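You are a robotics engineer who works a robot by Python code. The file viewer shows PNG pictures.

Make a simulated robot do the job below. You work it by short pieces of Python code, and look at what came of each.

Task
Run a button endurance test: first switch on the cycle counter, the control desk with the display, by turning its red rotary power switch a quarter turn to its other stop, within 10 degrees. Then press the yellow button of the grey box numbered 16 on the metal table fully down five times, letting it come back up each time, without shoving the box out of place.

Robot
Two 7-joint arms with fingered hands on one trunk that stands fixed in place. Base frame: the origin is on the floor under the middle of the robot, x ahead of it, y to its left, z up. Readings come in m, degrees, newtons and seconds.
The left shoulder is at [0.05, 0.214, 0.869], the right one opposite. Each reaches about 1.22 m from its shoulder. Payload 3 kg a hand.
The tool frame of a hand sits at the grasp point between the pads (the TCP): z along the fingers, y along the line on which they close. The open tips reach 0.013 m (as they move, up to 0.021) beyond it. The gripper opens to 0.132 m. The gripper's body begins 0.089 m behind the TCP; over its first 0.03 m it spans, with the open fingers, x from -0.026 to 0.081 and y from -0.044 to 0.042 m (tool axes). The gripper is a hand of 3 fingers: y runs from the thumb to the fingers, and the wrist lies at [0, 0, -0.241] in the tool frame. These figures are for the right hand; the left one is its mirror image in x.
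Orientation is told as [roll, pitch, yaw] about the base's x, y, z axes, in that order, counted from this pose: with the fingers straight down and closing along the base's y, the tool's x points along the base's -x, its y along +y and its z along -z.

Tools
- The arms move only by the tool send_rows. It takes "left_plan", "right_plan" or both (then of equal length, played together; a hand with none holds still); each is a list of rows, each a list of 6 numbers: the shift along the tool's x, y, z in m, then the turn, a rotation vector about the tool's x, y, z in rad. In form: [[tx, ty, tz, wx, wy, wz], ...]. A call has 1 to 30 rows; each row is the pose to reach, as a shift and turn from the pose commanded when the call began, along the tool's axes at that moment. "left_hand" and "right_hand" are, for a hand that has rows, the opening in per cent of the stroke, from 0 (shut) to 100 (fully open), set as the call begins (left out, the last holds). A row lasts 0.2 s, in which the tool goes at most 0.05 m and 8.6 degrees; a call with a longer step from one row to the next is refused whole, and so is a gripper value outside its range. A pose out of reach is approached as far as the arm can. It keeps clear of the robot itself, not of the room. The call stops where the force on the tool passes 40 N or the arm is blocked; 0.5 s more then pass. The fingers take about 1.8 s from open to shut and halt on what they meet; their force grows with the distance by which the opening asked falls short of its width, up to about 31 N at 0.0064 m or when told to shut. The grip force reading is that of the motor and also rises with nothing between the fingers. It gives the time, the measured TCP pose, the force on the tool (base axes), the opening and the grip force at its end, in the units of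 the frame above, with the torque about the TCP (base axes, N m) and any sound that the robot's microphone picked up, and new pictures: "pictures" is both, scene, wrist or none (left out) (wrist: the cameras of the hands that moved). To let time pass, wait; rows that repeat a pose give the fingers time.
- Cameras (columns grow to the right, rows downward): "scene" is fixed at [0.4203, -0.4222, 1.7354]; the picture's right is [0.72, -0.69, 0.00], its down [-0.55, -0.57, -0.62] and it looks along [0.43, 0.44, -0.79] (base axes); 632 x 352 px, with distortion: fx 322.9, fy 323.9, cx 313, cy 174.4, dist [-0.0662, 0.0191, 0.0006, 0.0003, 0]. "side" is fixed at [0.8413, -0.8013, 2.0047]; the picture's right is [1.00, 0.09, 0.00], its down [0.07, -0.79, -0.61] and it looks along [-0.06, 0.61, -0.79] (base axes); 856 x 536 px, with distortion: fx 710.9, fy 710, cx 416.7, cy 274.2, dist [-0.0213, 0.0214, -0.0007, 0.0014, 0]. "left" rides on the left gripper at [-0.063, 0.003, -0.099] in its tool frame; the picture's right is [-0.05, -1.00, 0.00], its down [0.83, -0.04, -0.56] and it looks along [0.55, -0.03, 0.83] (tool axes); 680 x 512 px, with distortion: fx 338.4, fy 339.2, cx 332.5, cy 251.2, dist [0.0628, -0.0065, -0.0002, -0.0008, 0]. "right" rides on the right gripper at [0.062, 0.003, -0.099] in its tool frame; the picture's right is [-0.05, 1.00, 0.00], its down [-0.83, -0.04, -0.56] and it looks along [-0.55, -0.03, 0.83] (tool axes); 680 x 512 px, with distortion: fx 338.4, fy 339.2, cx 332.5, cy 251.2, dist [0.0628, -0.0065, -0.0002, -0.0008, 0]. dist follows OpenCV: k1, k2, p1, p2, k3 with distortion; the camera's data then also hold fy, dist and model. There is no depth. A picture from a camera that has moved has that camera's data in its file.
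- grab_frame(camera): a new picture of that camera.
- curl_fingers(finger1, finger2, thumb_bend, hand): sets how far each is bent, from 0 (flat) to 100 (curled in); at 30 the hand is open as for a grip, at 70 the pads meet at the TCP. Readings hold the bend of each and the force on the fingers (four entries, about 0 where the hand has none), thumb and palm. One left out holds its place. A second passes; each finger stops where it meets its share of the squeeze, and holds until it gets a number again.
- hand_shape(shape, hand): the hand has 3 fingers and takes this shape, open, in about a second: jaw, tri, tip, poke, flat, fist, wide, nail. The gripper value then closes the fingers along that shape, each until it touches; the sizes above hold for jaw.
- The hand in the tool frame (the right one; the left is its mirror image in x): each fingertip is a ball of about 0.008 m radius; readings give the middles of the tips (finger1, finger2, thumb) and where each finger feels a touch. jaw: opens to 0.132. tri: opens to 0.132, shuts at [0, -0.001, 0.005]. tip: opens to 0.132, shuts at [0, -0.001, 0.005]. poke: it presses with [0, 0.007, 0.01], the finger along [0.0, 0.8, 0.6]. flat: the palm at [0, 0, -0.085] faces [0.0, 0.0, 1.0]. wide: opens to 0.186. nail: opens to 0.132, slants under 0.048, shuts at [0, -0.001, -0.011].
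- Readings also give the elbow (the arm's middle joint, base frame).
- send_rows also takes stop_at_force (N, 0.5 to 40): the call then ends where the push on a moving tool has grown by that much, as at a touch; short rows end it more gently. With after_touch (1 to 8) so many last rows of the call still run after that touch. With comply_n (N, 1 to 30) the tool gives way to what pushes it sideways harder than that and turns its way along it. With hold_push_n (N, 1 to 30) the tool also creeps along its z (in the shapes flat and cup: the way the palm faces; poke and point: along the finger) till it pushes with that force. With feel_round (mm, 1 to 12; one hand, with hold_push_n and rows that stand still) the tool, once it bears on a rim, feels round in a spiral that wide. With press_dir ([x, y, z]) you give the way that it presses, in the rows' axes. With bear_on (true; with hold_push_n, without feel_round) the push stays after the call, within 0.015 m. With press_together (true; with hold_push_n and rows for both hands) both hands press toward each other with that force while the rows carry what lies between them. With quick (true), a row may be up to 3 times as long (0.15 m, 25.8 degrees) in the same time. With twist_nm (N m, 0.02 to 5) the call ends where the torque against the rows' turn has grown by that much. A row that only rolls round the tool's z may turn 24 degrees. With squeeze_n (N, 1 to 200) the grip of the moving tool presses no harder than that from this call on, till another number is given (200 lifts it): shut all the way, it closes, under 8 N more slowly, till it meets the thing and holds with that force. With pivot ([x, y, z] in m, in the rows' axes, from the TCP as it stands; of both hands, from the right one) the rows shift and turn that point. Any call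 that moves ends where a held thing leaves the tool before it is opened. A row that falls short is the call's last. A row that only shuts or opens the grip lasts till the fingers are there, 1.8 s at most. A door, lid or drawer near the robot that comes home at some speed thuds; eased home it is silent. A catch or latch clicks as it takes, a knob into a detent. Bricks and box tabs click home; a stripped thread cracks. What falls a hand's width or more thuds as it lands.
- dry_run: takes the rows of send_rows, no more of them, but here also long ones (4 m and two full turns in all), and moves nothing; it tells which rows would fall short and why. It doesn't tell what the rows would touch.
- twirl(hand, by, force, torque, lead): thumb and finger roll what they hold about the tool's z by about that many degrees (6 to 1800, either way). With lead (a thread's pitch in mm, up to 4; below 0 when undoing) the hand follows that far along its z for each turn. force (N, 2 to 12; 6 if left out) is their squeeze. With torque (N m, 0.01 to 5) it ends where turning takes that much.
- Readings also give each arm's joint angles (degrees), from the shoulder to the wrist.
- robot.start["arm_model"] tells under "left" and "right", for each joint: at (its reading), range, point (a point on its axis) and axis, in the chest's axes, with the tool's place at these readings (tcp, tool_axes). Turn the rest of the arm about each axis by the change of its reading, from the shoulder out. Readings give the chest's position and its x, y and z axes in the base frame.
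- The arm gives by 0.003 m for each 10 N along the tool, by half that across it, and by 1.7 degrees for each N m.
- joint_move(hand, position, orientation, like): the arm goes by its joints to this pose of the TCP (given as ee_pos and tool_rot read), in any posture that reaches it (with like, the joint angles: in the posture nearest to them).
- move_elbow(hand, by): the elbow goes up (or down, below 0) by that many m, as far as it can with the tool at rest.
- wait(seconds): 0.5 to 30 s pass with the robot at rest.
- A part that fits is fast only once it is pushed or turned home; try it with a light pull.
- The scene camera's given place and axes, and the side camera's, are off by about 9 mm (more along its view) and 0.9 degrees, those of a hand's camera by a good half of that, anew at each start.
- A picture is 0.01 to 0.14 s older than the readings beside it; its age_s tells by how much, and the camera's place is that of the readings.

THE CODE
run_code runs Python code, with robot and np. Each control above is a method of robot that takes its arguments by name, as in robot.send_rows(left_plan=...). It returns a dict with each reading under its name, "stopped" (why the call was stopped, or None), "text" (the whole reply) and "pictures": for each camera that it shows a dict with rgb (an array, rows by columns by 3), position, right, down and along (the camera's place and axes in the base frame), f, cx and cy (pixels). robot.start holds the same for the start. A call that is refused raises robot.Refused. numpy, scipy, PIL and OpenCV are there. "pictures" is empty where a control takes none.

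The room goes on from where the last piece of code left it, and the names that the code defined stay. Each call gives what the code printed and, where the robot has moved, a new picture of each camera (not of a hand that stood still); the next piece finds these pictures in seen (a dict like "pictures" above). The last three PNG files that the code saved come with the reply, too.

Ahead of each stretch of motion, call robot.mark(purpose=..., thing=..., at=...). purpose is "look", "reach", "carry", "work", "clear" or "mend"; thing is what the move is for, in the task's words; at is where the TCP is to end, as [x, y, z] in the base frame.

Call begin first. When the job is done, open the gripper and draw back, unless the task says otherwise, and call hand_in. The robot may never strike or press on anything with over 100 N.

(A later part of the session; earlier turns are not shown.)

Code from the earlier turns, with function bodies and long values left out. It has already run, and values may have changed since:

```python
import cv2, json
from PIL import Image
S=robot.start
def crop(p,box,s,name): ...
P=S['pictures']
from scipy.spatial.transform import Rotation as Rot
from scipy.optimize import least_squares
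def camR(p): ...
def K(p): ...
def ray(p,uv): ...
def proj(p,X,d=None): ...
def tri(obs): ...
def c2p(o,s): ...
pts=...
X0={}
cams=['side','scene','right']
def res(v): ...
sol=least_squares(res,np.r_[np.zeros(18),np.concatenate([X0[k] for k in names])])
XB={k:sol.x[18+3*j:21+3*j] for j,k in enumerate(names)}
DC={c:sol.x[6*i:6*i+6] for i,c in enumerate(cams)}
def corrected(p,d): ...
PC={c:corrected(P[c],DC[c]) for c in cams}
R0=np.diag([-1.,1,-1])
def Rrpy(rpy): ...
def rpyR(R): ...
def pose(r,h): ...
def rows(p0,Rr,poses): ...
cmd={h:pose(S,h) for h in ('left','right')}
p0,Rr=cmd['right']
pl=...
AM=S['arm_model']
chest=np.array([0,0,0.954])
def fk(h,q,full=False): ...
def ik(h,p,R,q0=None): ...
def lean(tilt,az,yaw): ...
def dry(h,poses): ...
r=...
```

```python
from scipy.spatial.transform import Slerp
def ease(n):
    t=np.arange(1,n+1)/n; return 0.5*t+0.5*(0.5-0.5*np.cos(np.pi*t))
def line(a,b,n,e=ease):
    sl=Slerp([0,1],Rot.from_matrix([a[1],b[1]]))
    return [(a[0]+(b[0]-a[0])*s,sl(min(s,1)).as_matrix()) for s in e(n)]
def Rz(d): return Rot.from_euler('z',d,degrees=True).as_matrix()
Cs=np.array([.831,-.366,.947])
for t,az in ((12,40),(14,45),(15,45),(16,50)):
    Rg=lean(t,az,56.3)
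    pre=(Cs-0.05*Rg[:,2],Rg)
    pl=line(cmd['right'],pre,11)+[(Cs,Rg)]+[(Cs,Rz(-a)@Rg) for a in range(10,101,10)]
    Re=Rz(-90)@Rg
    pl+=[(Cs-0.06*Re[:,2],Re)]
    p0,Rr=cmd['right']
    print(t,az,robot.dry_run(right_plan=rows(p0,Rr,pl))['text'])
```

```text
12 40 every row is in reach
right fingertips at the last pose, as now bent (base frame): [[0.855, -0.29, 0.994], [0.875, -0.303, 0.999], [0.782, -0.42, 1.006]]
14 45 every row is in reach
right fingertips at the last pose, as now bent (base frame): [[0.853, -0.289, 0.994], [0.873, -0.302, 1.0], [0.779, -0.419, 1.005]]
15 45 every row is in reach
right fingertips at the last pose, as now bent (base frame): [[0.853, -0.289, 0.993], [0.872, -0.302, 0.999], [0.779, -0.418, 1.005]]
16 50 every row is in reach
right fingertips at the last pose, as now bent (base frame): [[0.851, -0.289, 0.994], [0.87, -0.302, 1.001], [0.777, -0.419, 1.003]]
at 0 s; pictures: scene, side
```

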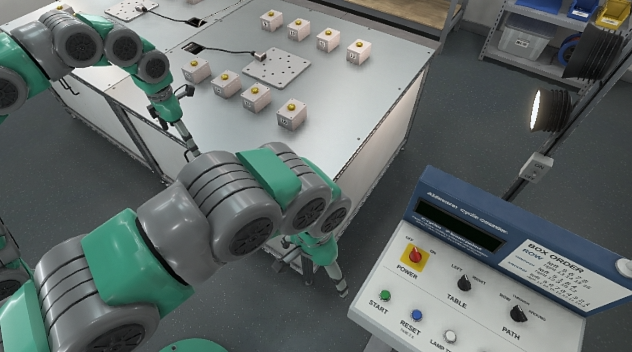

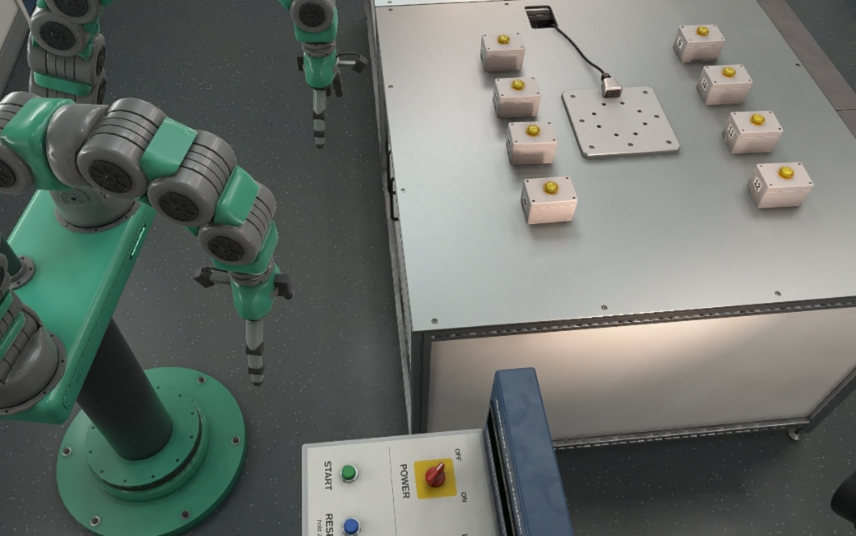

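```python
def show(r,h):
    for k in ('ee_pos','tool_rot','contact_force','moment','gripper_width','finger_force','finger forces','fingertips','joint angles'):
        print(k,r.get(h+'_'+k))
    print('stopped',r['stopped'],'clock',r.get('clock'),{k:v for k,v in r.items() if not k.startswith(('left','right','chest')) and k not in('text','pictures','stopped','clock')})
def go(h,poses,grip=None,**kw):
    p0,Rr=cmd[h];a={h+'_plan':rows(p0,Rr,poses)}
    if grip is not None:a[h+'_hand']=grip
    r=robot.send_rows(**a,**kw)
    cmd[h]=poses[-1] if not r['stopped'] else pose(r,h)
    return r
Rg=lean(13,42,56.3)
pre=(Cs-0.052*Rg[:,2],Rg)
robot.mark(purpose='reach',thing='red rotary power switch',at=[float(x) for x in pre[0]])
r=go('right',line(cmd['right'],pre,11),grip=32)
print(r['text']);print(pre[0],rpyR(Rg))
```

```text
clock: 2.7
left_ee_pos: [0.5725, 0.2635, 1.1078]
left_tool_rot: [0.1, 0.0, 0.1]
left_contact_force: [0.0, -0.5, 0.6]
left_moment: [0.02, -0.02, 0.01]
left_gripper_width: 0.1322
left_finger_force: 0.0
left_shape: jaw
left_bend: [30.0, 30.0, 30.0]
left_finger forces: [0.1, 0.0, 0.0, 0.0, 0.0, 0.0]
left_fingertips: [[-0.0121, 0.0737, 0.0051], [0.0122, 0.0737, 0.0053], [0.0, -0.0744, 0.0044]]
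left_joint angles: [6.9, 6.4, -1.0, 17.3, 1.9, 30.5, 83.8]
left_elbow: [0.3297, 0.2392, 1.4469]
right_ee_pos: [0.8223, -0.3732, 0.9992]
right_tool_rot: [-3.4, -12.3, 56.8]
right_contact_force: [0.8, -0.8, 0.8]
right_moment: [-0.02, 0.01, 0.01]
right_gripper_width: 0.0425
right_finger_force: 0.0
right_shape: jaw
right_bend: [57.0, 57.0, 57.0]
right_finger forces: [0.0, 0.0, 0.0, 0.0, 0.1, 0.1]
right_fingertips: [[0.0119, 0.0294, 0.0047], [-0.0121, 0.0293, 0.0049], [0.001, -0.0299, 0.0035]]
right_joint angles: [8.8, 22.5, 4.8, -0.1, 7.6, 35.4, -161.9]
right_elbow: [0.5362, -0.3473, 1.2507]
right joints allow a turn about the tool's z of: [330.0, -20.0]
chest position: [0.0008, -0.0007, 0.9535]
chest axes: [[1.0, 0.0002, 0.0], [-0.0002, 1.0, 0.0], [0.0, 0.0, 1.0]]
[ 0.8223 -0.3738  0.9977] [ -3.2637 -12.5905  56.6601]
at 3 s; pictures: scene, right, side
```

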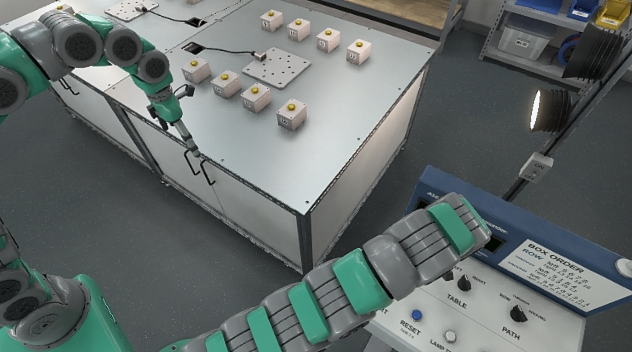

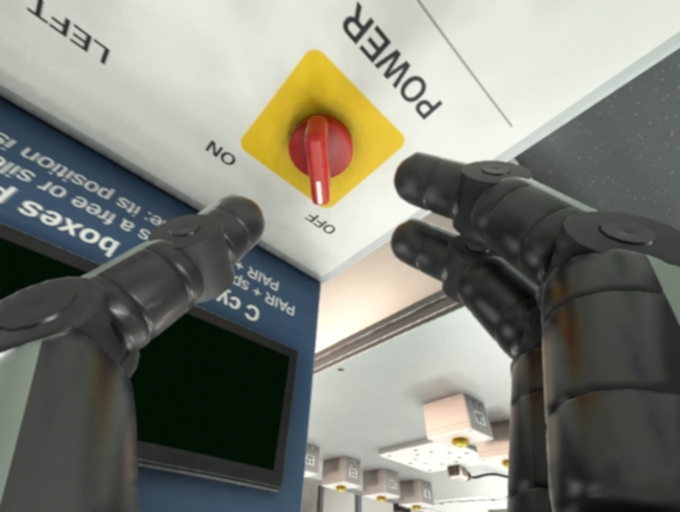

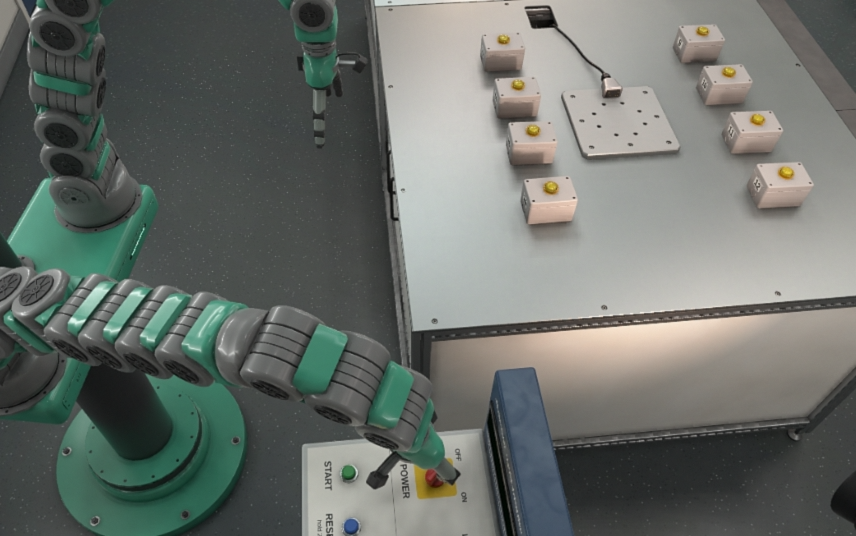

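```python
W1=seen['right'];r1=r
crop(W1,(220,30,430,250),6,'a.png')
crop(W1,(400,380,520,512),8,'b.png')
print(W1['position'],proj(W1,np.array([XB[k] for k in ['P','OFF','ON','R','tip','line','back','b16']])))
```

```text
[ 0.7679 -0.4368  1.0824] [[417.6362 154.0051]
 [337.2267 218.6475]
 [251.2718 157.1437]
 [326.436   62.9773]
 [333.6017 215.0494]
 [517.9141 138.5993]
 [332.8935 288.3418]
 [465.7276 446.0987]]
at 3 s; pictures: a.png, b.png
```

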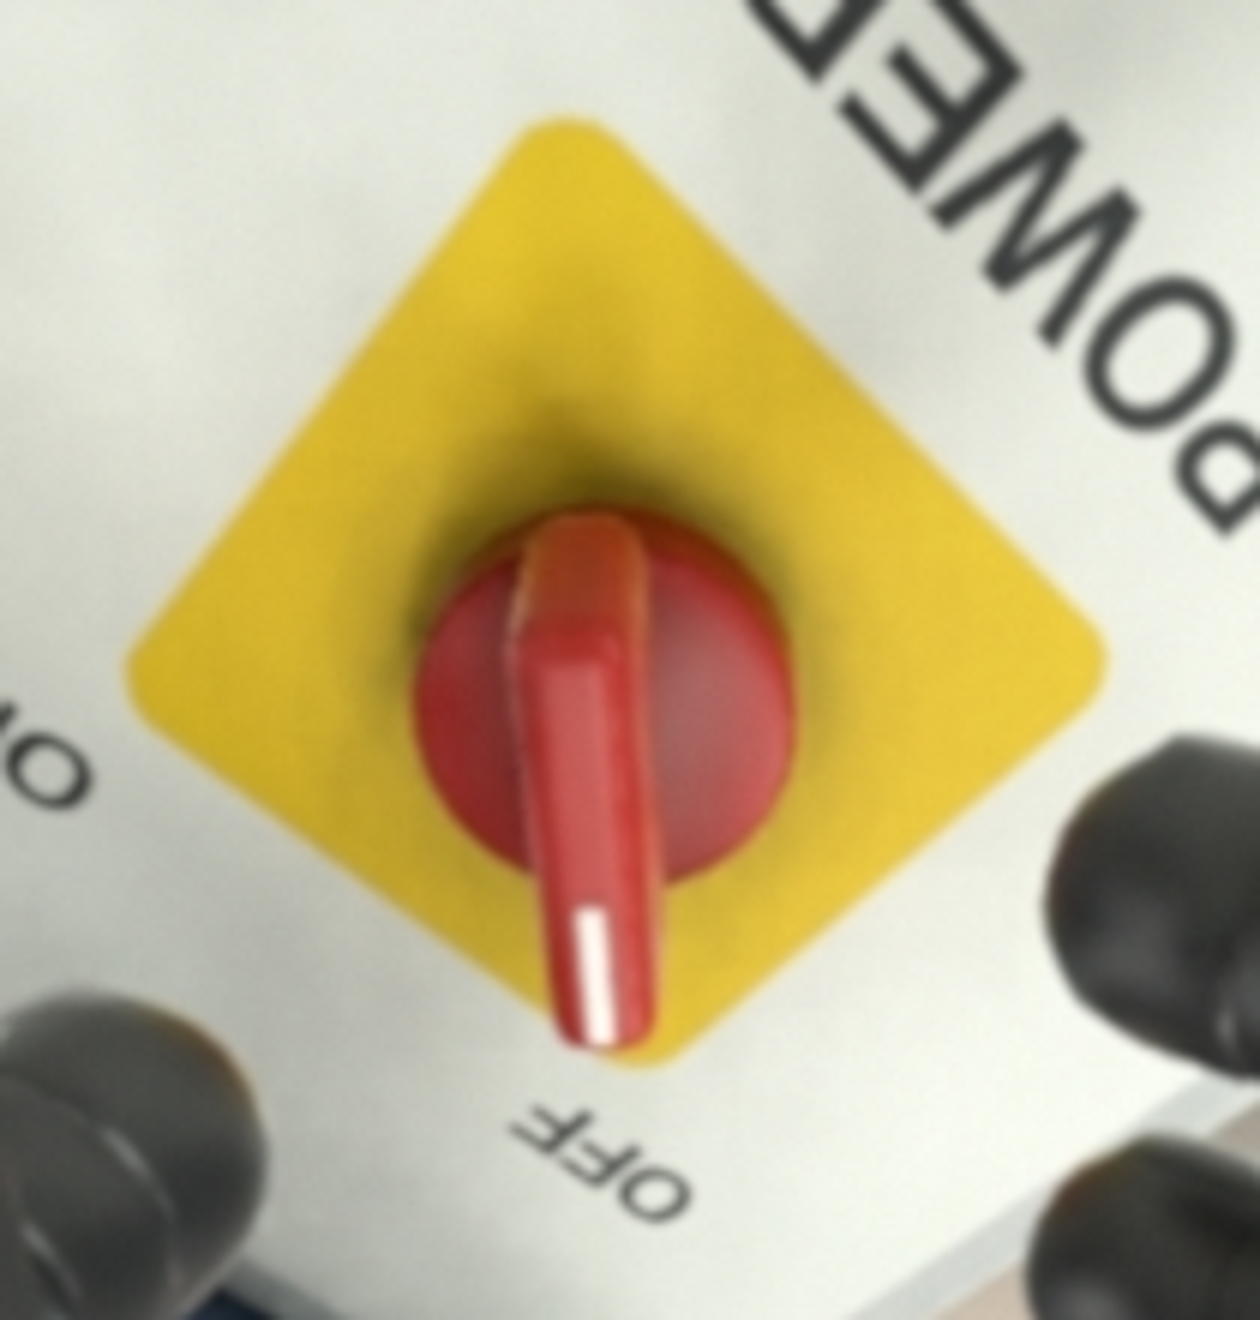

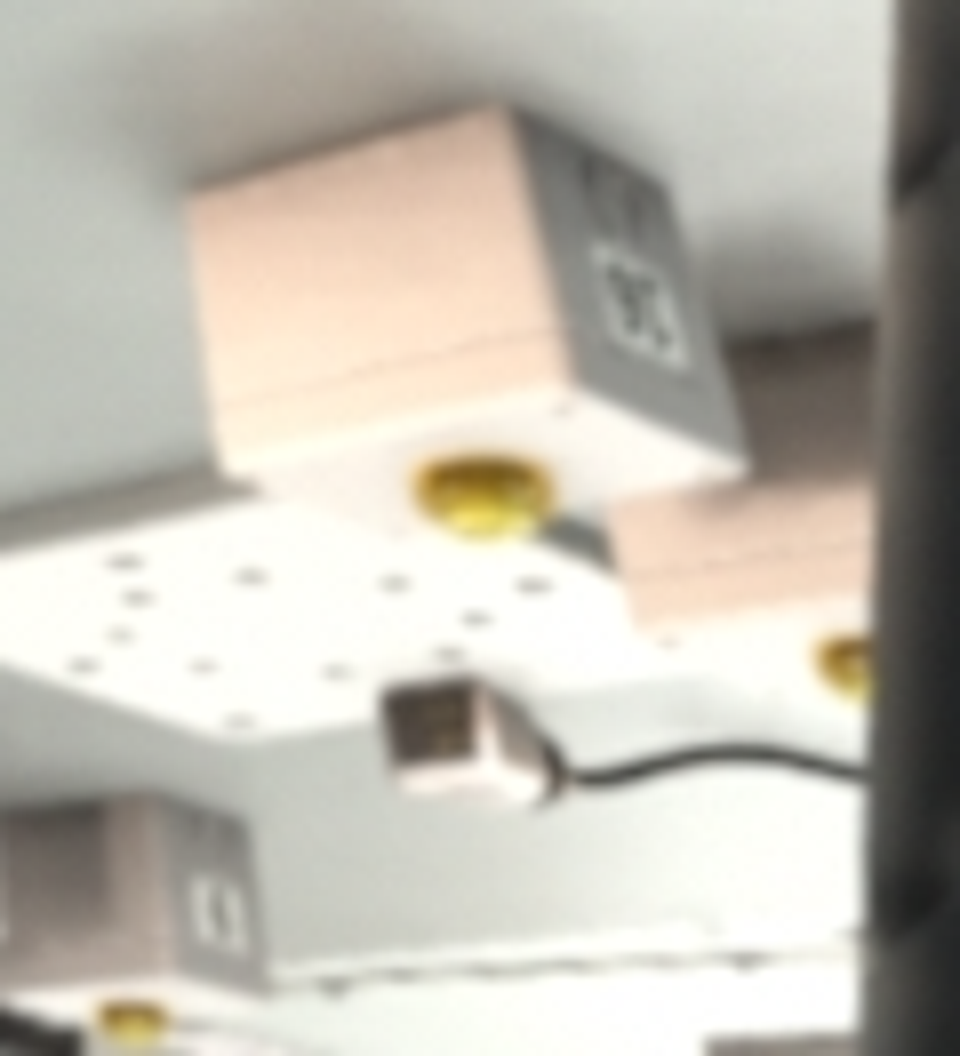

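```python
w=c2p((220,30),6);wb=c2p((400,380),8)
V=dict(P);V['w1']=W1
grp={'side':'side','scene':'scene','right':'right','w1':'right'}
pts['P']['w1']=w(1120,658);pts['OFF']['w1']=w(642,1075);pts['ON']['w1']=w(113,677);pts['R']['w1']=w(565,103)
pts['tip']['w1']=w(602,1045);pts['line']['w1']=(511.5,126);pts['b16']['w1']=wb(486,508);pts['s4']['w1']=wb(566,407)
pts['pl1']['w1']=wb(534,586);pts['pl2']['w1']=wb(124,563)
pts['pl1'].pop('w1');pts['pl2'].pop('w1')
def bundle(known=[]):
    names=list(pts);cams=sorted(set(grp.values()));nc=6*len(cams)
    def res(v):
        D={c:v[6*i:6*i+6] for i,c in enumerate(cams)};r=[]
        for c in cams:
            f=.55 if c in('right','left') else 1
            r+=list(D[c][:3]/(np.array([.005,.005,.008])*f))+list(D[c][3:]/np.radians(0.55*f))
        for j,k in enumerate(names):
            X=v[nc+3*j:nc+3+3*j]
            for c,uv in pts[k].items(): r+=list((proj(V[c],X,D[grp[c]])[0]-uv)/(0.5 if c in P else 1.2))
        for c,X,uv,s in known: r+=list((proj(V[c],X,D[grp[c]])[0]-uv)/s)
        return np.array(r)
    s=least_squares(res,np.r_[np.zeros(nc),np.concatenate([XB.get(k,X0.get(k)) for k in names])],loss='soft_l1')
    D={c:s.x[6*i:6*i+6] for i,c in enumerate(cams)}
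    print('cost',s.cost,D)
    return D,{k:s.x[nc+3*j:nc+3+3*j] for j,k in enumerate(names)}
D1,XB1=bundle()
for k in XB1: print(k,XB1[k])
p,R=pose(r1,'right');tips=p+np.array(r1['right_fingertips'])@R.T
im=cv2.resize(W1['rgb'],None,fx=4,fy=4,interpolation=cv2.INTER_CUBIC)
for d,col in((None,(255,0,0)),(D1['right'],(0,255,0))):
    for t,uv in zip(tips,proj(W1,tips,d)):
        rad=338*.008/((t-W1['position'])@W1['along']);cv2.circle(im,tuple(int(a) for a in (uv+.5)*4),int(rad*4),col,1);print(uv,rad)
Image.fromarray(im[500:1200,700:2000]).save('a.png')
```

```text
cost 14.314484112446095 {'right': array([-0.0011, -0.0019, -0.0085,  0.0033, -0.0009,  0.0009]), 'scene': array([ 0.0011, -0.0008,  0.0059,  0.0231,  0.0065, -0.0193]), 'side': array([-0.0006, -0.0004,  0.0021,  0.0024, -0.0048,  0.002 ])}
P [ 0.8001 -0.342   0.9146]
OFF [ 0.8608 -0.3302  0.9148]
ON [ 0.8728 -0.3915  0.9148]
R [ 0.8123 -0.4027  0.9142]
corner [ 0.6251 -0.3359  0.915 ]
line [ 0.7566 -0.3201  0.9154]
green [ 0.6989 -0.3725  0.9246]
blue [ 0.7155 -0.4563  0.9243]
tip [ 0.846  -0.3518  0.9428]
back [ 0.9078 -0.2725  0.9123]
b16 [1.0462 0.3675 0.8538]
s1 [0.9938 0.389  0.8446]
s2 [1.0862 0.4089 0.8441]
s3 [1.0989 0.3463 0.8448]
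s4 [1.0074 0.3261 0.8462]
b15 [1.0075 0.5601 0.8522]
b13 [0.9293 0.932  0.854 ]
b12 [1.5952 0.4726 0.8498]
b9 [1.4878 1.0327 0.8512]
pl1 [1.163  0.5839 0.7897]
pl2 [1.3611 0.6239 0.787 ]
pl3 [1.1242 0.7802 0.7911]
[414.0412 203.0605] 23.63821164400167
[408.375  260.9352] 21.14497654491332
[244.9797 240.1226] 22.29990820628323
[416.788  191.8761] 23.63821164400167
[410.2288 255.092 ] 21.14497654491332
[234.4846 232.2269] 22.29990820628323
at 3 s; pictures: a.png
```

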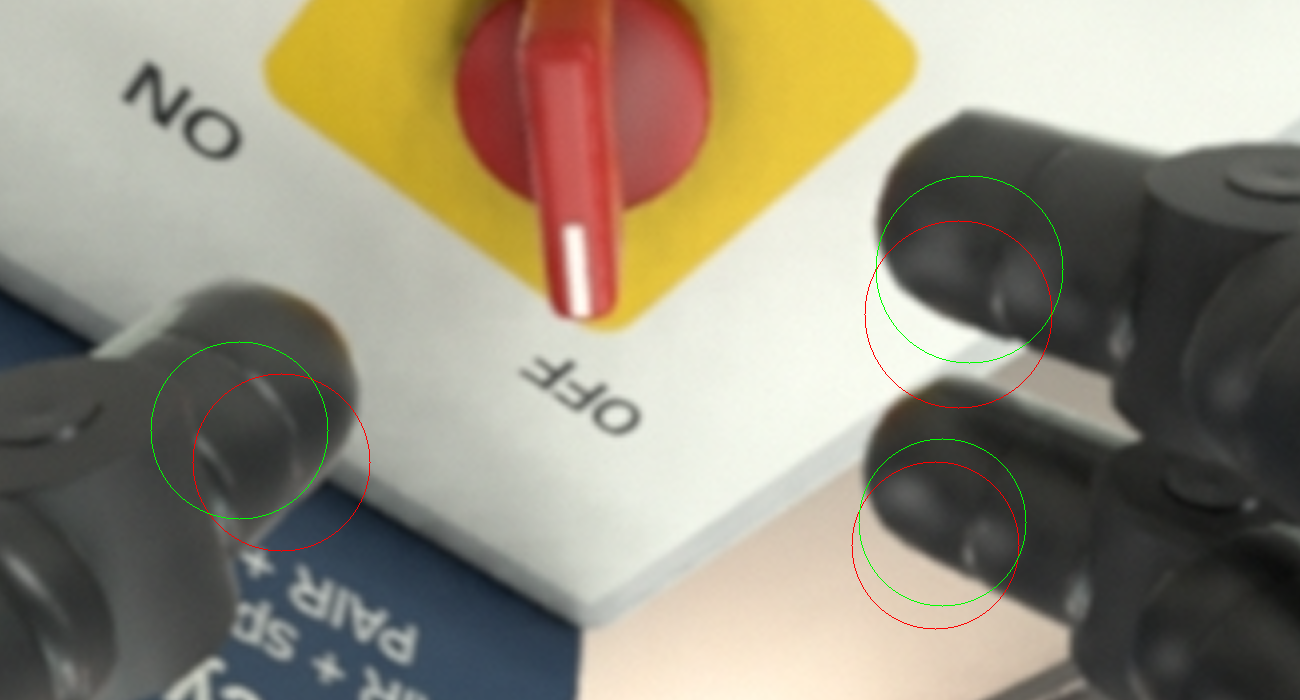

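```python
def overlay(pic,rd,h,ds,name,box=None,s=3):
    p,R=pose(rd,h);tips=p+np.array(rd[h+'_fingertips'])@R.T
    im=cv2.resize(pic['rgb'],None,fx=s,fy=s,interpolation=cv2.INTER_CUBIC)
    im=np.clip(255*(im/255.)**0.7,0,255).astype(np.uint8)
    for d,col in zip(ds,((255,0,0),(0,255,0),(0,0,255))):
        for t in tips:
            v=t-pic['position'];v/=np.linalg.norm(v);a=np.cross(v,[0,.3,1]);a/=np.linalg.norm(a);b=np.cross(v,a)
            th=np.linspace(0,2*np.pi,40)[:,None];uv=proj(pic,t+.008*(np.cos(th)*a+np.sin(th)*b),d)
            cv2.polylines(im,[((uv+.5)*s).astype(np.int32)],True,col,1)
    if box: im=im[box[1]*s:box[3]*s,box[0]*s:box[2]*s]
    Image.fromarray(im).save(name)
overlay(P['right'],S,'right',[None,D1['right']],'a.png',(20,110,660,330))
overlay(P['left'],S,'left',[None],'b.png',(20,110,660,330))
```

```text
at 3 s; pictures: a.png, b.png
```

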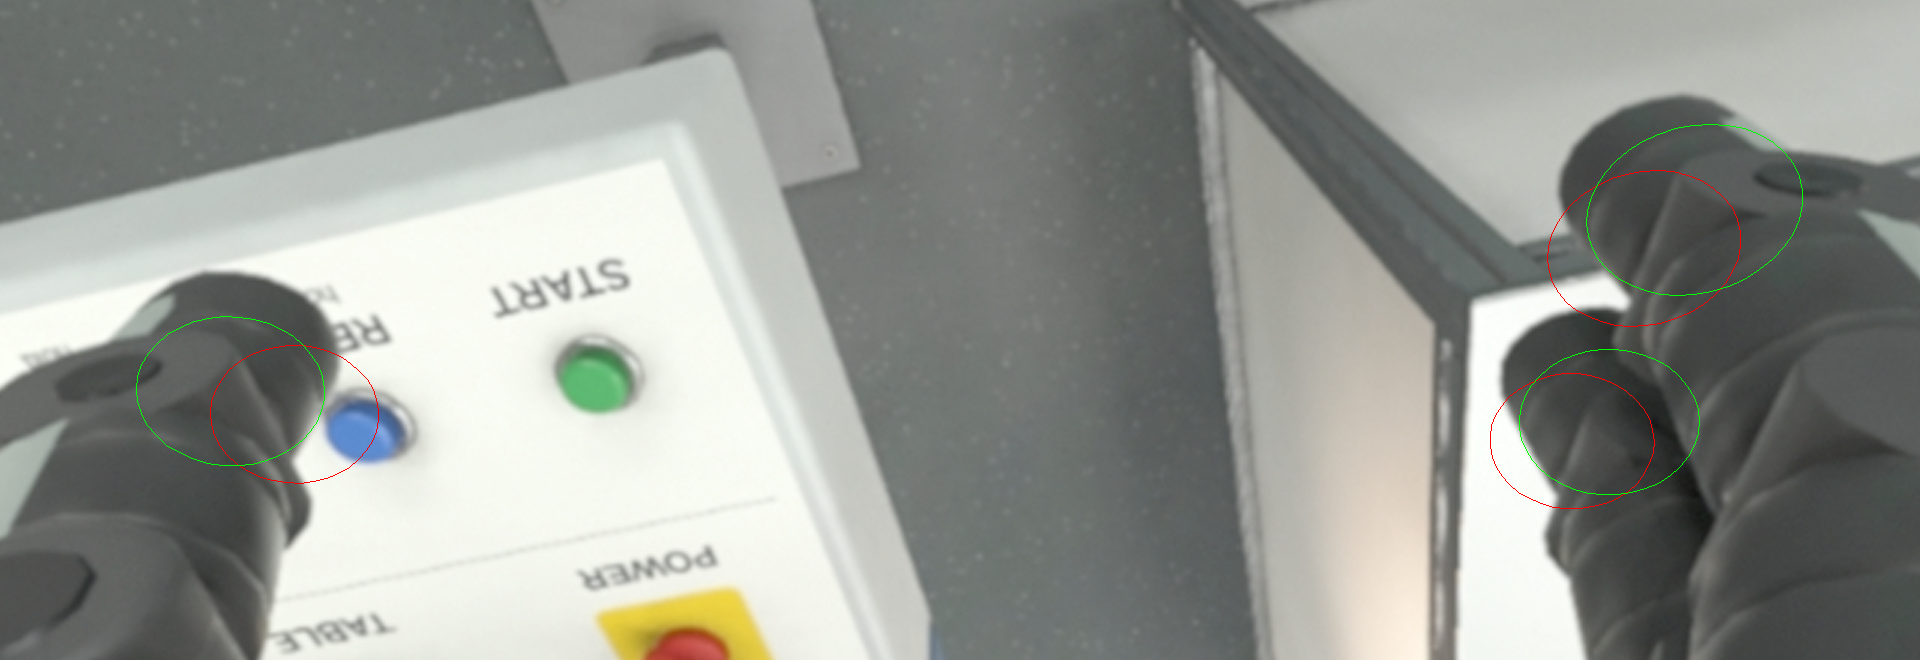

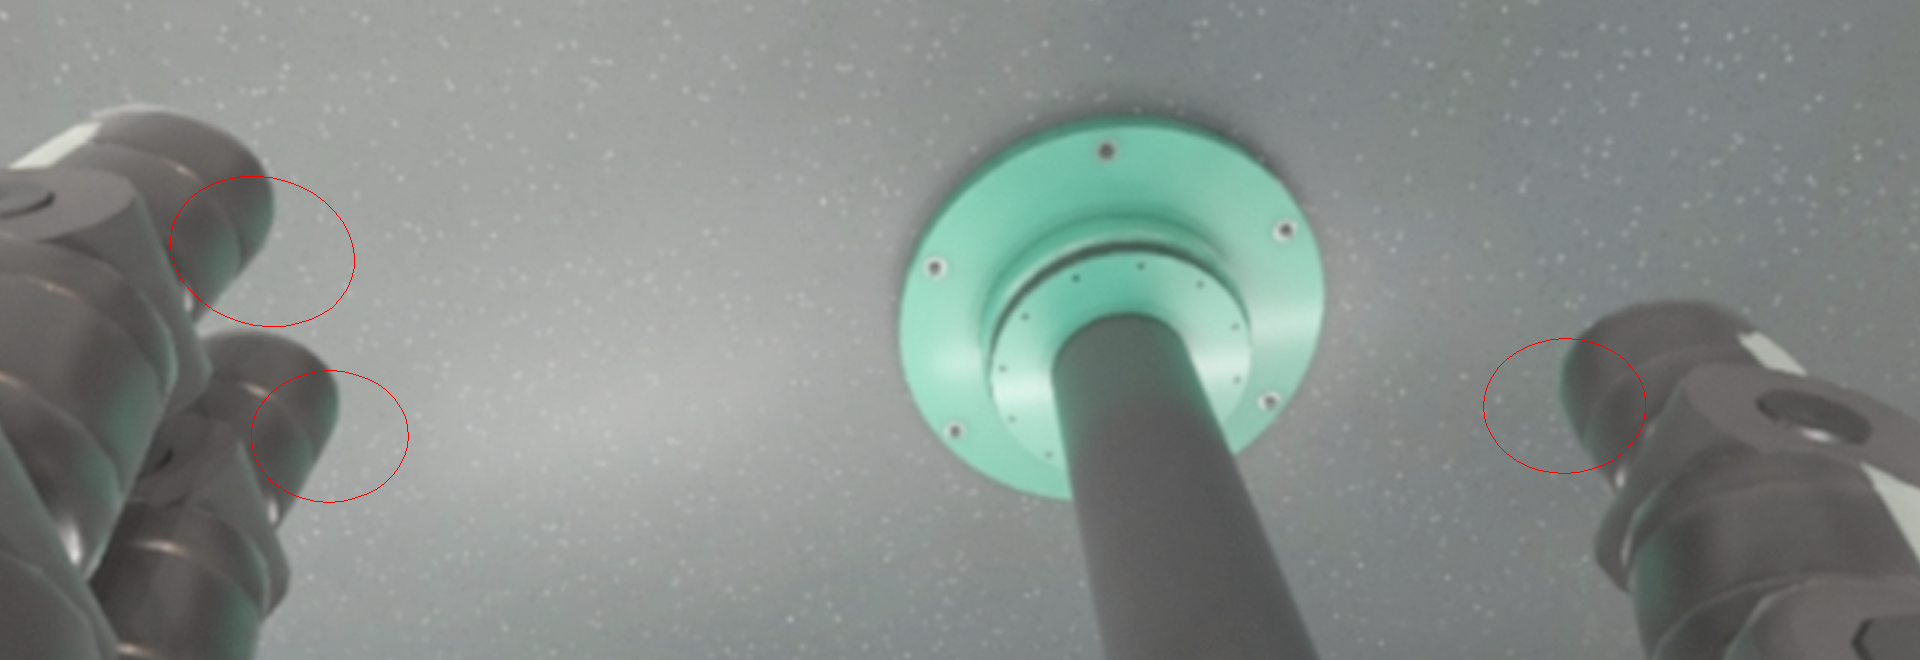

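```python
crop(P['side'],(40,355,260,536),6,'a.png')
crop(P['left'],(310,140,475,285),7,'b.png')
SC1=seen['scene'];SD1=seen['side']
crop(SC1,(0,130,330,352),4,'c.png')
```

```text
at 3 s; pictures: a.png, b.png, c.png
```

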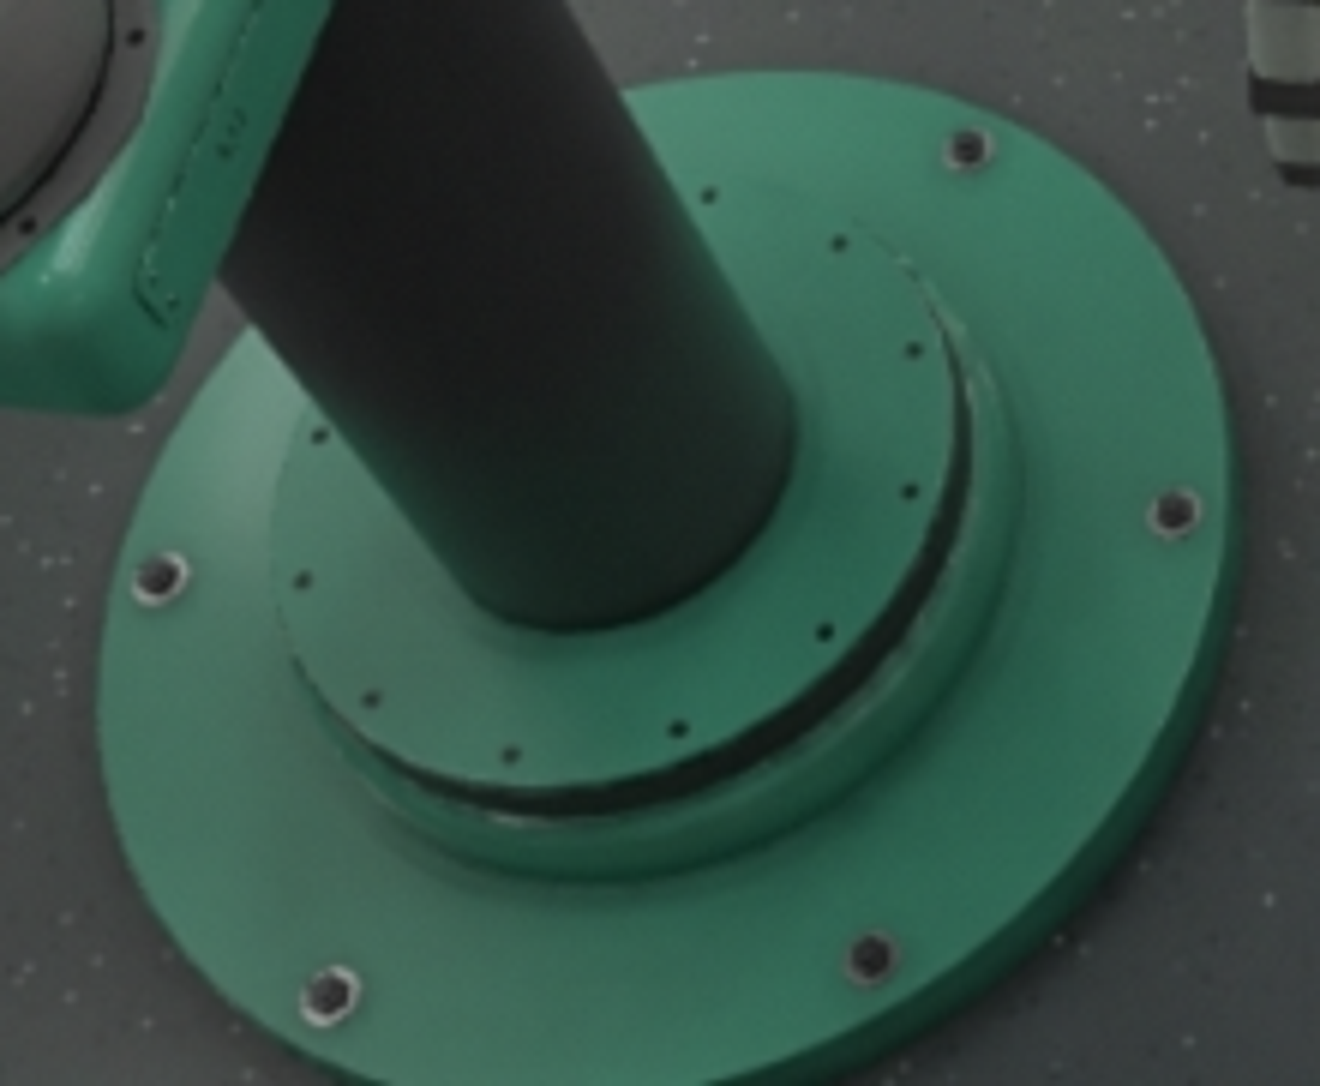

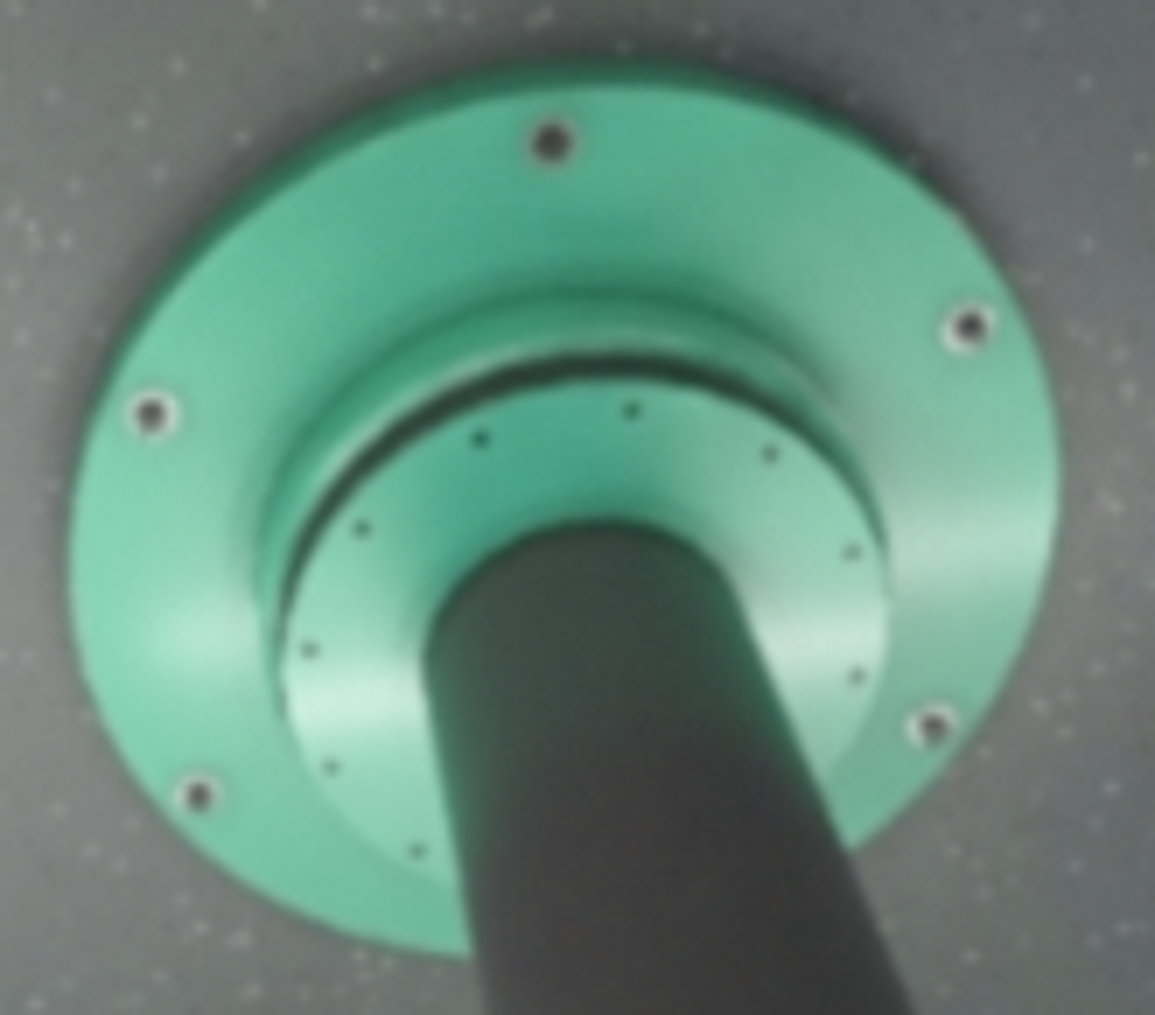

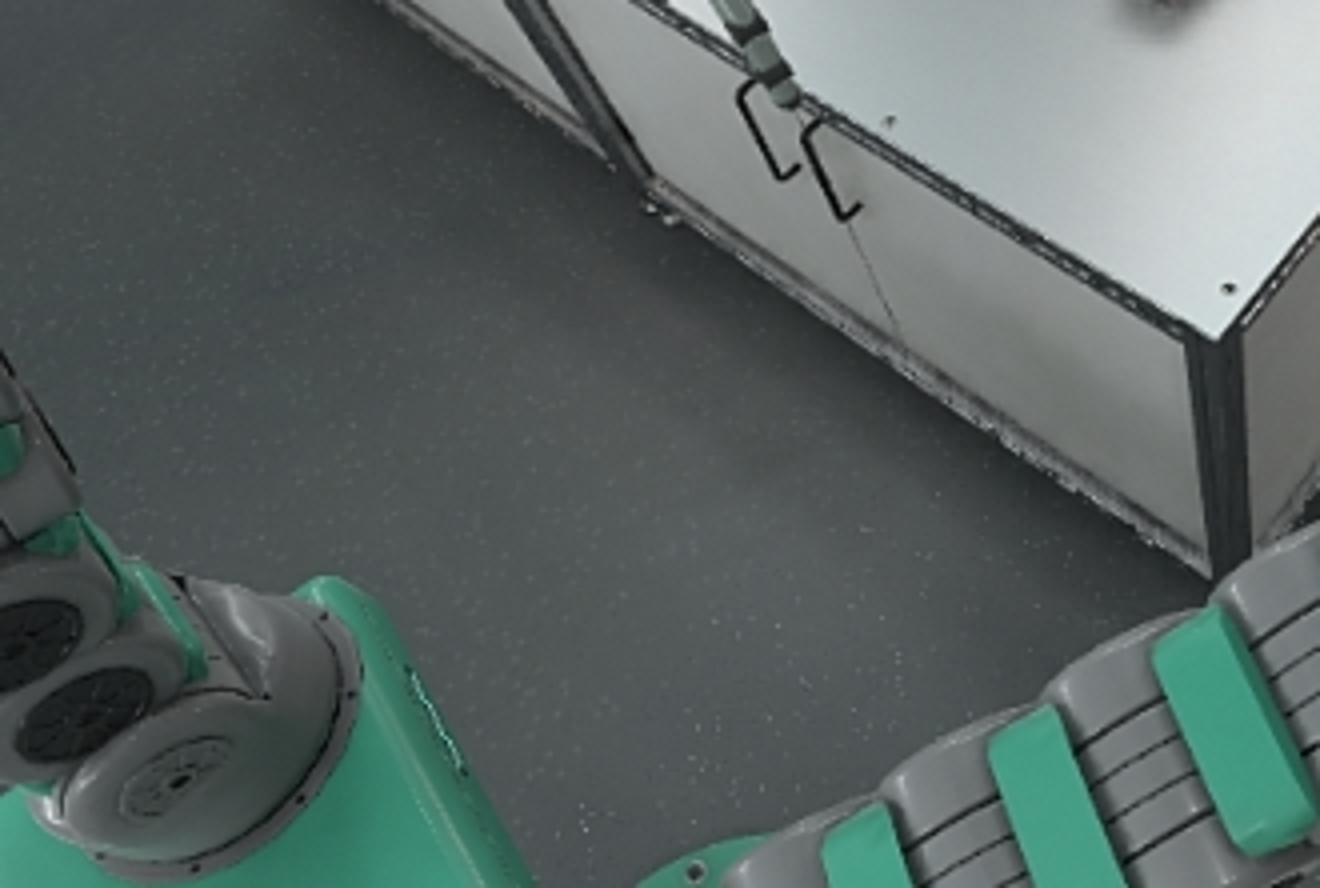

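```python
sB=c2p((40,355),6);lB=c2p((310,140),7);cB=c2p((0,130),4)
grp['left']='left'
def onz(p,uv,z):
    o,d=ray(p,uv);return o+d*(z-o[2])/d[2]
bs=[sB(968,149),sB(1174,512),sB(871,957),sB(330,995),sB(160,577)]
bl=[lB(551,142),lB(969,326),lB(932,726),lB(150,414),lB(198,795)]
for uv in bs: X=onz(PC['side'],uv,.03);print('s',X,np.degrees(np.arctan2(X[1],X[0])))
for uv in bl: X=onz(P['left'],uv,.03);print('l',X,np.degrees(np.arctan2(X[1],X[0])))
X=onz(PC['scene'],cB(695,872),.03);print(X)
bolts=[]
for c,L,pp in(('side',bs,PC['side']),('left',bl,P['left']),('scene',[cB(695,872)],PC['scene'])):
    for uv in L:
        X=onz(pp,uv,.03);bolts.append((c,np.degrees(np.arctan2(X[1],X[0])),uv))
ph0=np.degrees(np.angle(np.mean([np.exp(6j*np.radians(b[1])) for b in bolts])))/6;print(ph0)
tipobs=[('w1',r1,'right',0,(418.3,179.5)),('w1',r1,'right',1,(413.3,241.3)),('w1',r1,'right',2,(240,219)),
('right',S,'right',0,(575.8,170.2)),('right',S,'right',1,(550.2,236.8)),('right',S,'right',2,(99.8,225.2)),
('left',S,'left',0,(73.2,173.5)),('left',S,'left',1,(101.5,245.5)),('left',S,'left',2,(571.5,234.5))]
fixobs=[('side',S,'left',2,(319.5,142.5),1.5),('side',S,'right',2,(256.5,379.5),1.5),('scene',S,'left',2,cB(787,96),1.)]
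pts['tscrew']=dict(scene=cB(1229,288),side=(434.5,321));XB['tscrew']=np.array([.8,.02,.785])
def bundle2():
    names=list(pts);cams=sorted(set(grp.values()));nc=6*len(cams)
    def res(v):
        D={c:v[6*i:6*i+6] for i,c in enumerate(cams)};r=[];e=v[-7:]
        for c in cams:
            f=.6 if c in('right','left') else 1
            r+=list(D[c][:3]/(np.array([.005,.005,.012])*f))+list(D[c][3:]/np.radians(0.55*f))
        for j,k in enumerate(names):
            X=v[nc+3*j:nc+3+3*j]
            for c,uv in pts[k].items(): r+=list((proj(V[c],X,D[grp[c]])[0]-uv)/(0.5 if c in P else 1.2))
        for c,a,uv in bolts:
            a=np.radians(round((a-ph0)/60)*60+ph0+e[2]);X=np.array([e[0]*np.cos(a)+e[5],e[0]*np.sin(a)+e[6],e[1]])
            r+=list((proj(V[c],X,D[grp[c]])[0]-uv)/.5)
        r+=[e[3]/.002,e[4]/.004,e[5]/.003,e[6]/.003]
        for c,rd,h,i,uv,*s in tipobs+fixobs:
            p,R=pose(rd,h);t=np.array(rd[h+'_fingertips'][i])+[0,e[3]*(1 if i==2 else -1),e[4]]
            r+=list((proj(V[c],p+R@t,D[grp[c]])[0]-uv)/(s[0] if s else 3))
        return np.array(r)
    s=least_squares(res,np.r_[np.zeros(nc),np.concatenate([XB.get(k,X0.get(k)) for k in names]),.25,.03,0,0,0,0,0],loss='soft_l1',x_scale='jac')
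    D={c:s.x[6*i:6*i+6] for i,c in enumerate(cams)}
    print('cost',s.cost,D,s.x[-7:]);print(s.fun[-2*len(tipobs+fixobs):].round(1))
    return D,{k:s.x[nc+3*j:nc+3+3*j] for j,k in enumerate(names)}
D2,XB2=bundle2()
for k in XB2: print(k,XB2[k])
C=np.mean([XB2[k] for k in ['P','OFF','ON','R']],0);print('C',C)
```

```text
s [0.0635 0.2405 0.03  ] 75.20056202661011
s [0.2228 0.0503 0.03  ] 12.727724856256154
s [ 0.1378 -0.1822  0.03  ] -52.894178447485636
s [-0.1066 -0.225   0.03  ] -115.3548781783165
s [-0.2663 -0.0342  0.03  ] -172.6795142310657
l [0.2465 0.0499 0.03  ] 11.438003958000124
l [ 0.159  -0.1832  0.03  ] -49.044452910916114
l [-0.0876 -0.2222  0.03  ] -111.52268042442195
l [0.0881 0.2446 0.03  ] 70.18826586738932
l [-0.1583  0.2037  0.03  ] 127.86027630328957
[0.0744 0.2382 0.03  ]
9.867958189365792
cost 21.748473616411985 {'left': array([ 0.0022, -0.0013, -0.0158,  0.0051, -0.0116,  0.0009]), 'right': array([-0.0009, -0.0055, -0.0071,  0.0025, -0.0013,  0.0027]), 'scene': array([ 0.0005, -0.0007,  0.0048,  0.0218,  0.0066, -0.0158]), 'side': array([ 0.0028,  0.0002, -0.0025,  0.0022, -0.0076,  0.0049])} [ 0.2453  0.0459 -0.2266 -0.0007  0.002  -0.0009  0.0013]
[-0.3 -0.1 -0.9  0.3 -1.4  0.   0.8 -1.1  0.3  0.1  1.   0.3 -0.2 -0.1
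  0.2  0.1 -0.3  0.1 -0.1  0.4  1.  -0.6 -0.1  0.1]
P [ 0.8008 -0.3416  0.9191]
OFF [ 0.8611 -0.3298  0.9192]
ON [ 0.8731 -0.3907  0.9194]
R [ 0.813  -0.402   0.9188]
corner [ 0.6268 -0.336   0.9191]
line [ 0.7575 -0.3199  0.9198]
green [ 0.7002 -0.3722  0.9289]
blue [ 0.7168 -0.4555  0.9289]
tip [ 0.8463 -0.3513  0.9471]
back [ 0.9077 -0.2722  0.9167]
b16 [1.0455 0.3666 0.8567]
s1 [0.9935 0.3889 0.8465]
s2 [1.0856 0.4088 0.8462]
s3 [1.0983 0.3462 0.8472]
s4 [1.0069 0.3251 0.8492]
b15 [1.0072 0.5605 0.8533]
b13 [0.9291 0.9347 0.8528]
b12 [1.5938 0.474  0.8528]
b9 [1.4876 1.0366 0.8516]
pl1 [1.1626 0.5847 0.7913]
pl2 [1.3604 0.6253 0.7889]
pl3 [1.124  0.7819 0.7914]
tscrew [0.8107 0.03   0.7747]
C [ 0.837  -0.366   0.9191]
at 3 s; pictures: none, as the robot has not moved
```

```python
VC={c:corrected(V[c],D2[grp[c]]) for c in V}
a=onz(VC['w1'],w(570,650),.947);b=onz(VC['w1'],w(602,1045),.947);print(a,b,a-C,b-C,np.degrees(np.arctan2(*(b-a)[[1,0]])))
print('width',np.linalg.norm(onz(VC['w1'],w(522,780),.938)-onz(VC['w1'],w(655,780),.938)))
u=(XB2['OFF']+XB2['ON']-XB2['P']-XB2['R']);print('panel yaw',np.degrees(np.arctan2(u[1],u[0])))
th=np.linspace(0,2*np.pi,60)
for c,box,s,nm in(('w1',(270,95,370,215),10,'a.png'),('right',(215,300,285,360),14,'b.png')):
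    im=cv2.resize(V[c]['rgb'],None,fx=s,fy=s,interpolation=cv2.INTER_CUBIC)
    for z,col in((0,(0,0,255)),(.005,(0,255,255)),(.010,(0,255,0))):
        X=C+np.c_[.016*np.cos(th),.016*np.sin(th),0*th+z]
        cv2.polylines(im,[((proj(VC[c],X)+.5)*s).astype(np.int32)],True,col,1)
    Image.fromarray(im[box[1]*s:box[3]*s,box[0]*s:box[2]*s]).save(nm)
```

```text
[ 0.827  -0.3802  0.947 ] [ 0.847  -0.3513  0.947 ] [-0.01   -0.0142  0.0279] [0.01   0.0148 0.0279] 55.38169467380468
width 0.010648792921305248
panel yaw 10.890244517280157
at 3 s; pictures: a.png, b.png
```

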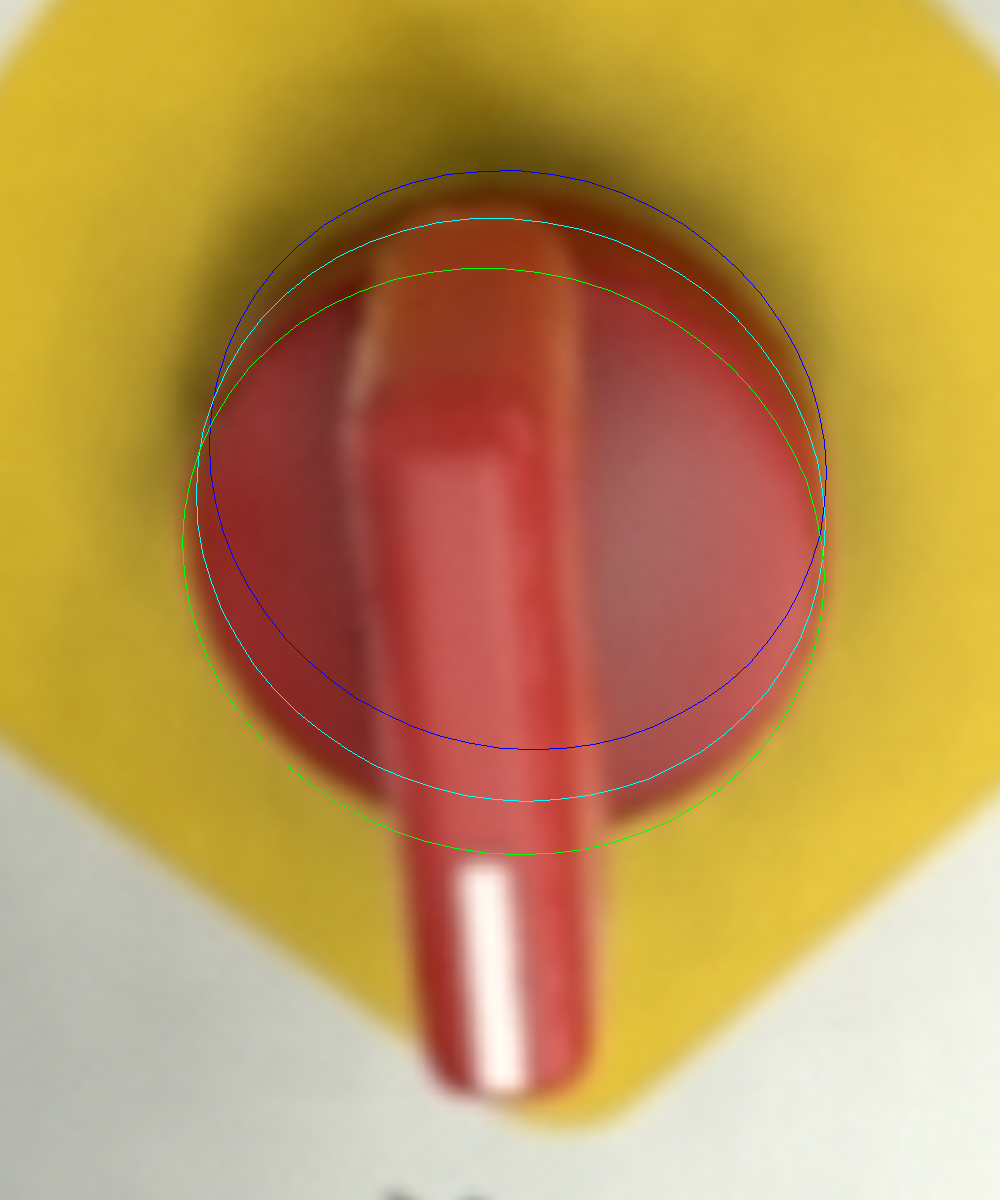

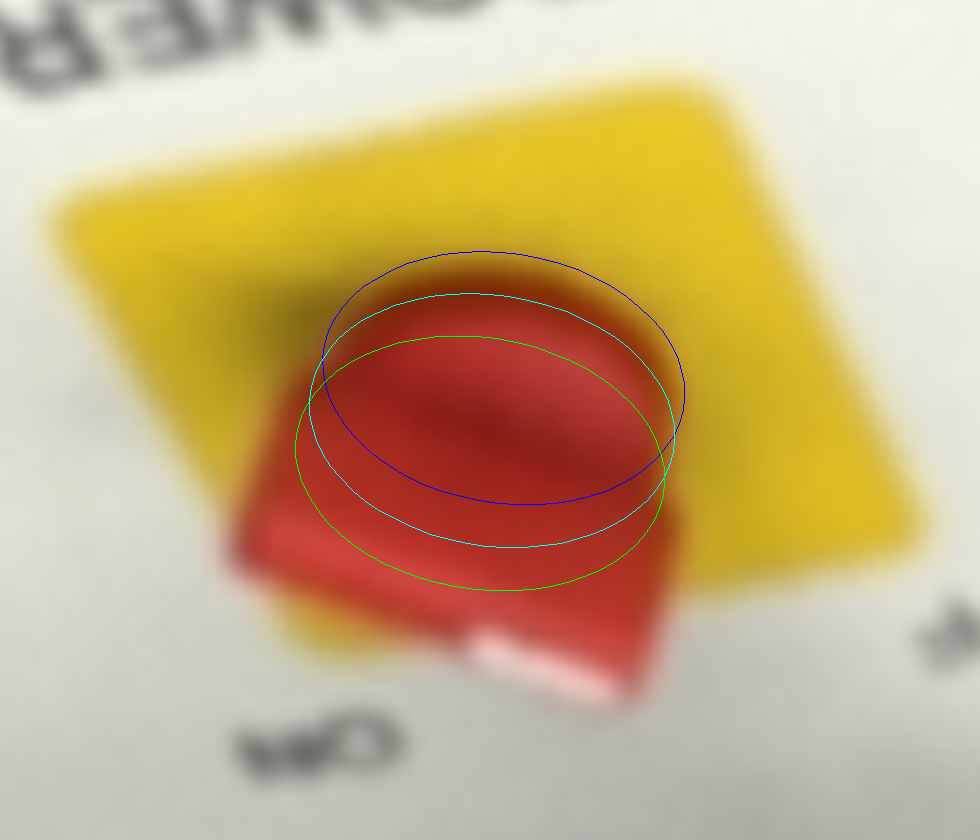

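```python
Rg=lean(13,42,55.8)
G=np.array([C[0],C[1],.939])
pg=G-Rg@np.array([0,-.0003,.0047])
robot.mark(purpose='reach',thing='red rotary power switch',at=[float(x) for x in pg])
r=go('right',line(cmd['right'],(pg,Rg),5))
show(r,'right');print(pg);r2=r
```

```text
ee_pos [0.8357, -0.3635, 0.9431]
tool_rot [-3.4, -12.6, 56.3]
contact_force [-0.5, -0.2, -0.4]
moment [0.04, 0.0, 0.02]
gripper_width 0.0426
finger_force 0.2
finger forces [0.0, 0.1, 0.0, 0.0, 0.0, 0.0]
fingertips [[0.0119, 0.0294, 0.0047], [-0.0121, 0.0293, 0.0049], [0.001, -0.0299, 0.0035]]
joint angles [12.4, 22.7, 2.1, 2.2, 9.5, 31.9, -160.8]
stopped None clock 4.1 {}
[ 0.836  -0.3666  0.9436]
at 4 s; pictures: scene, right, side
```

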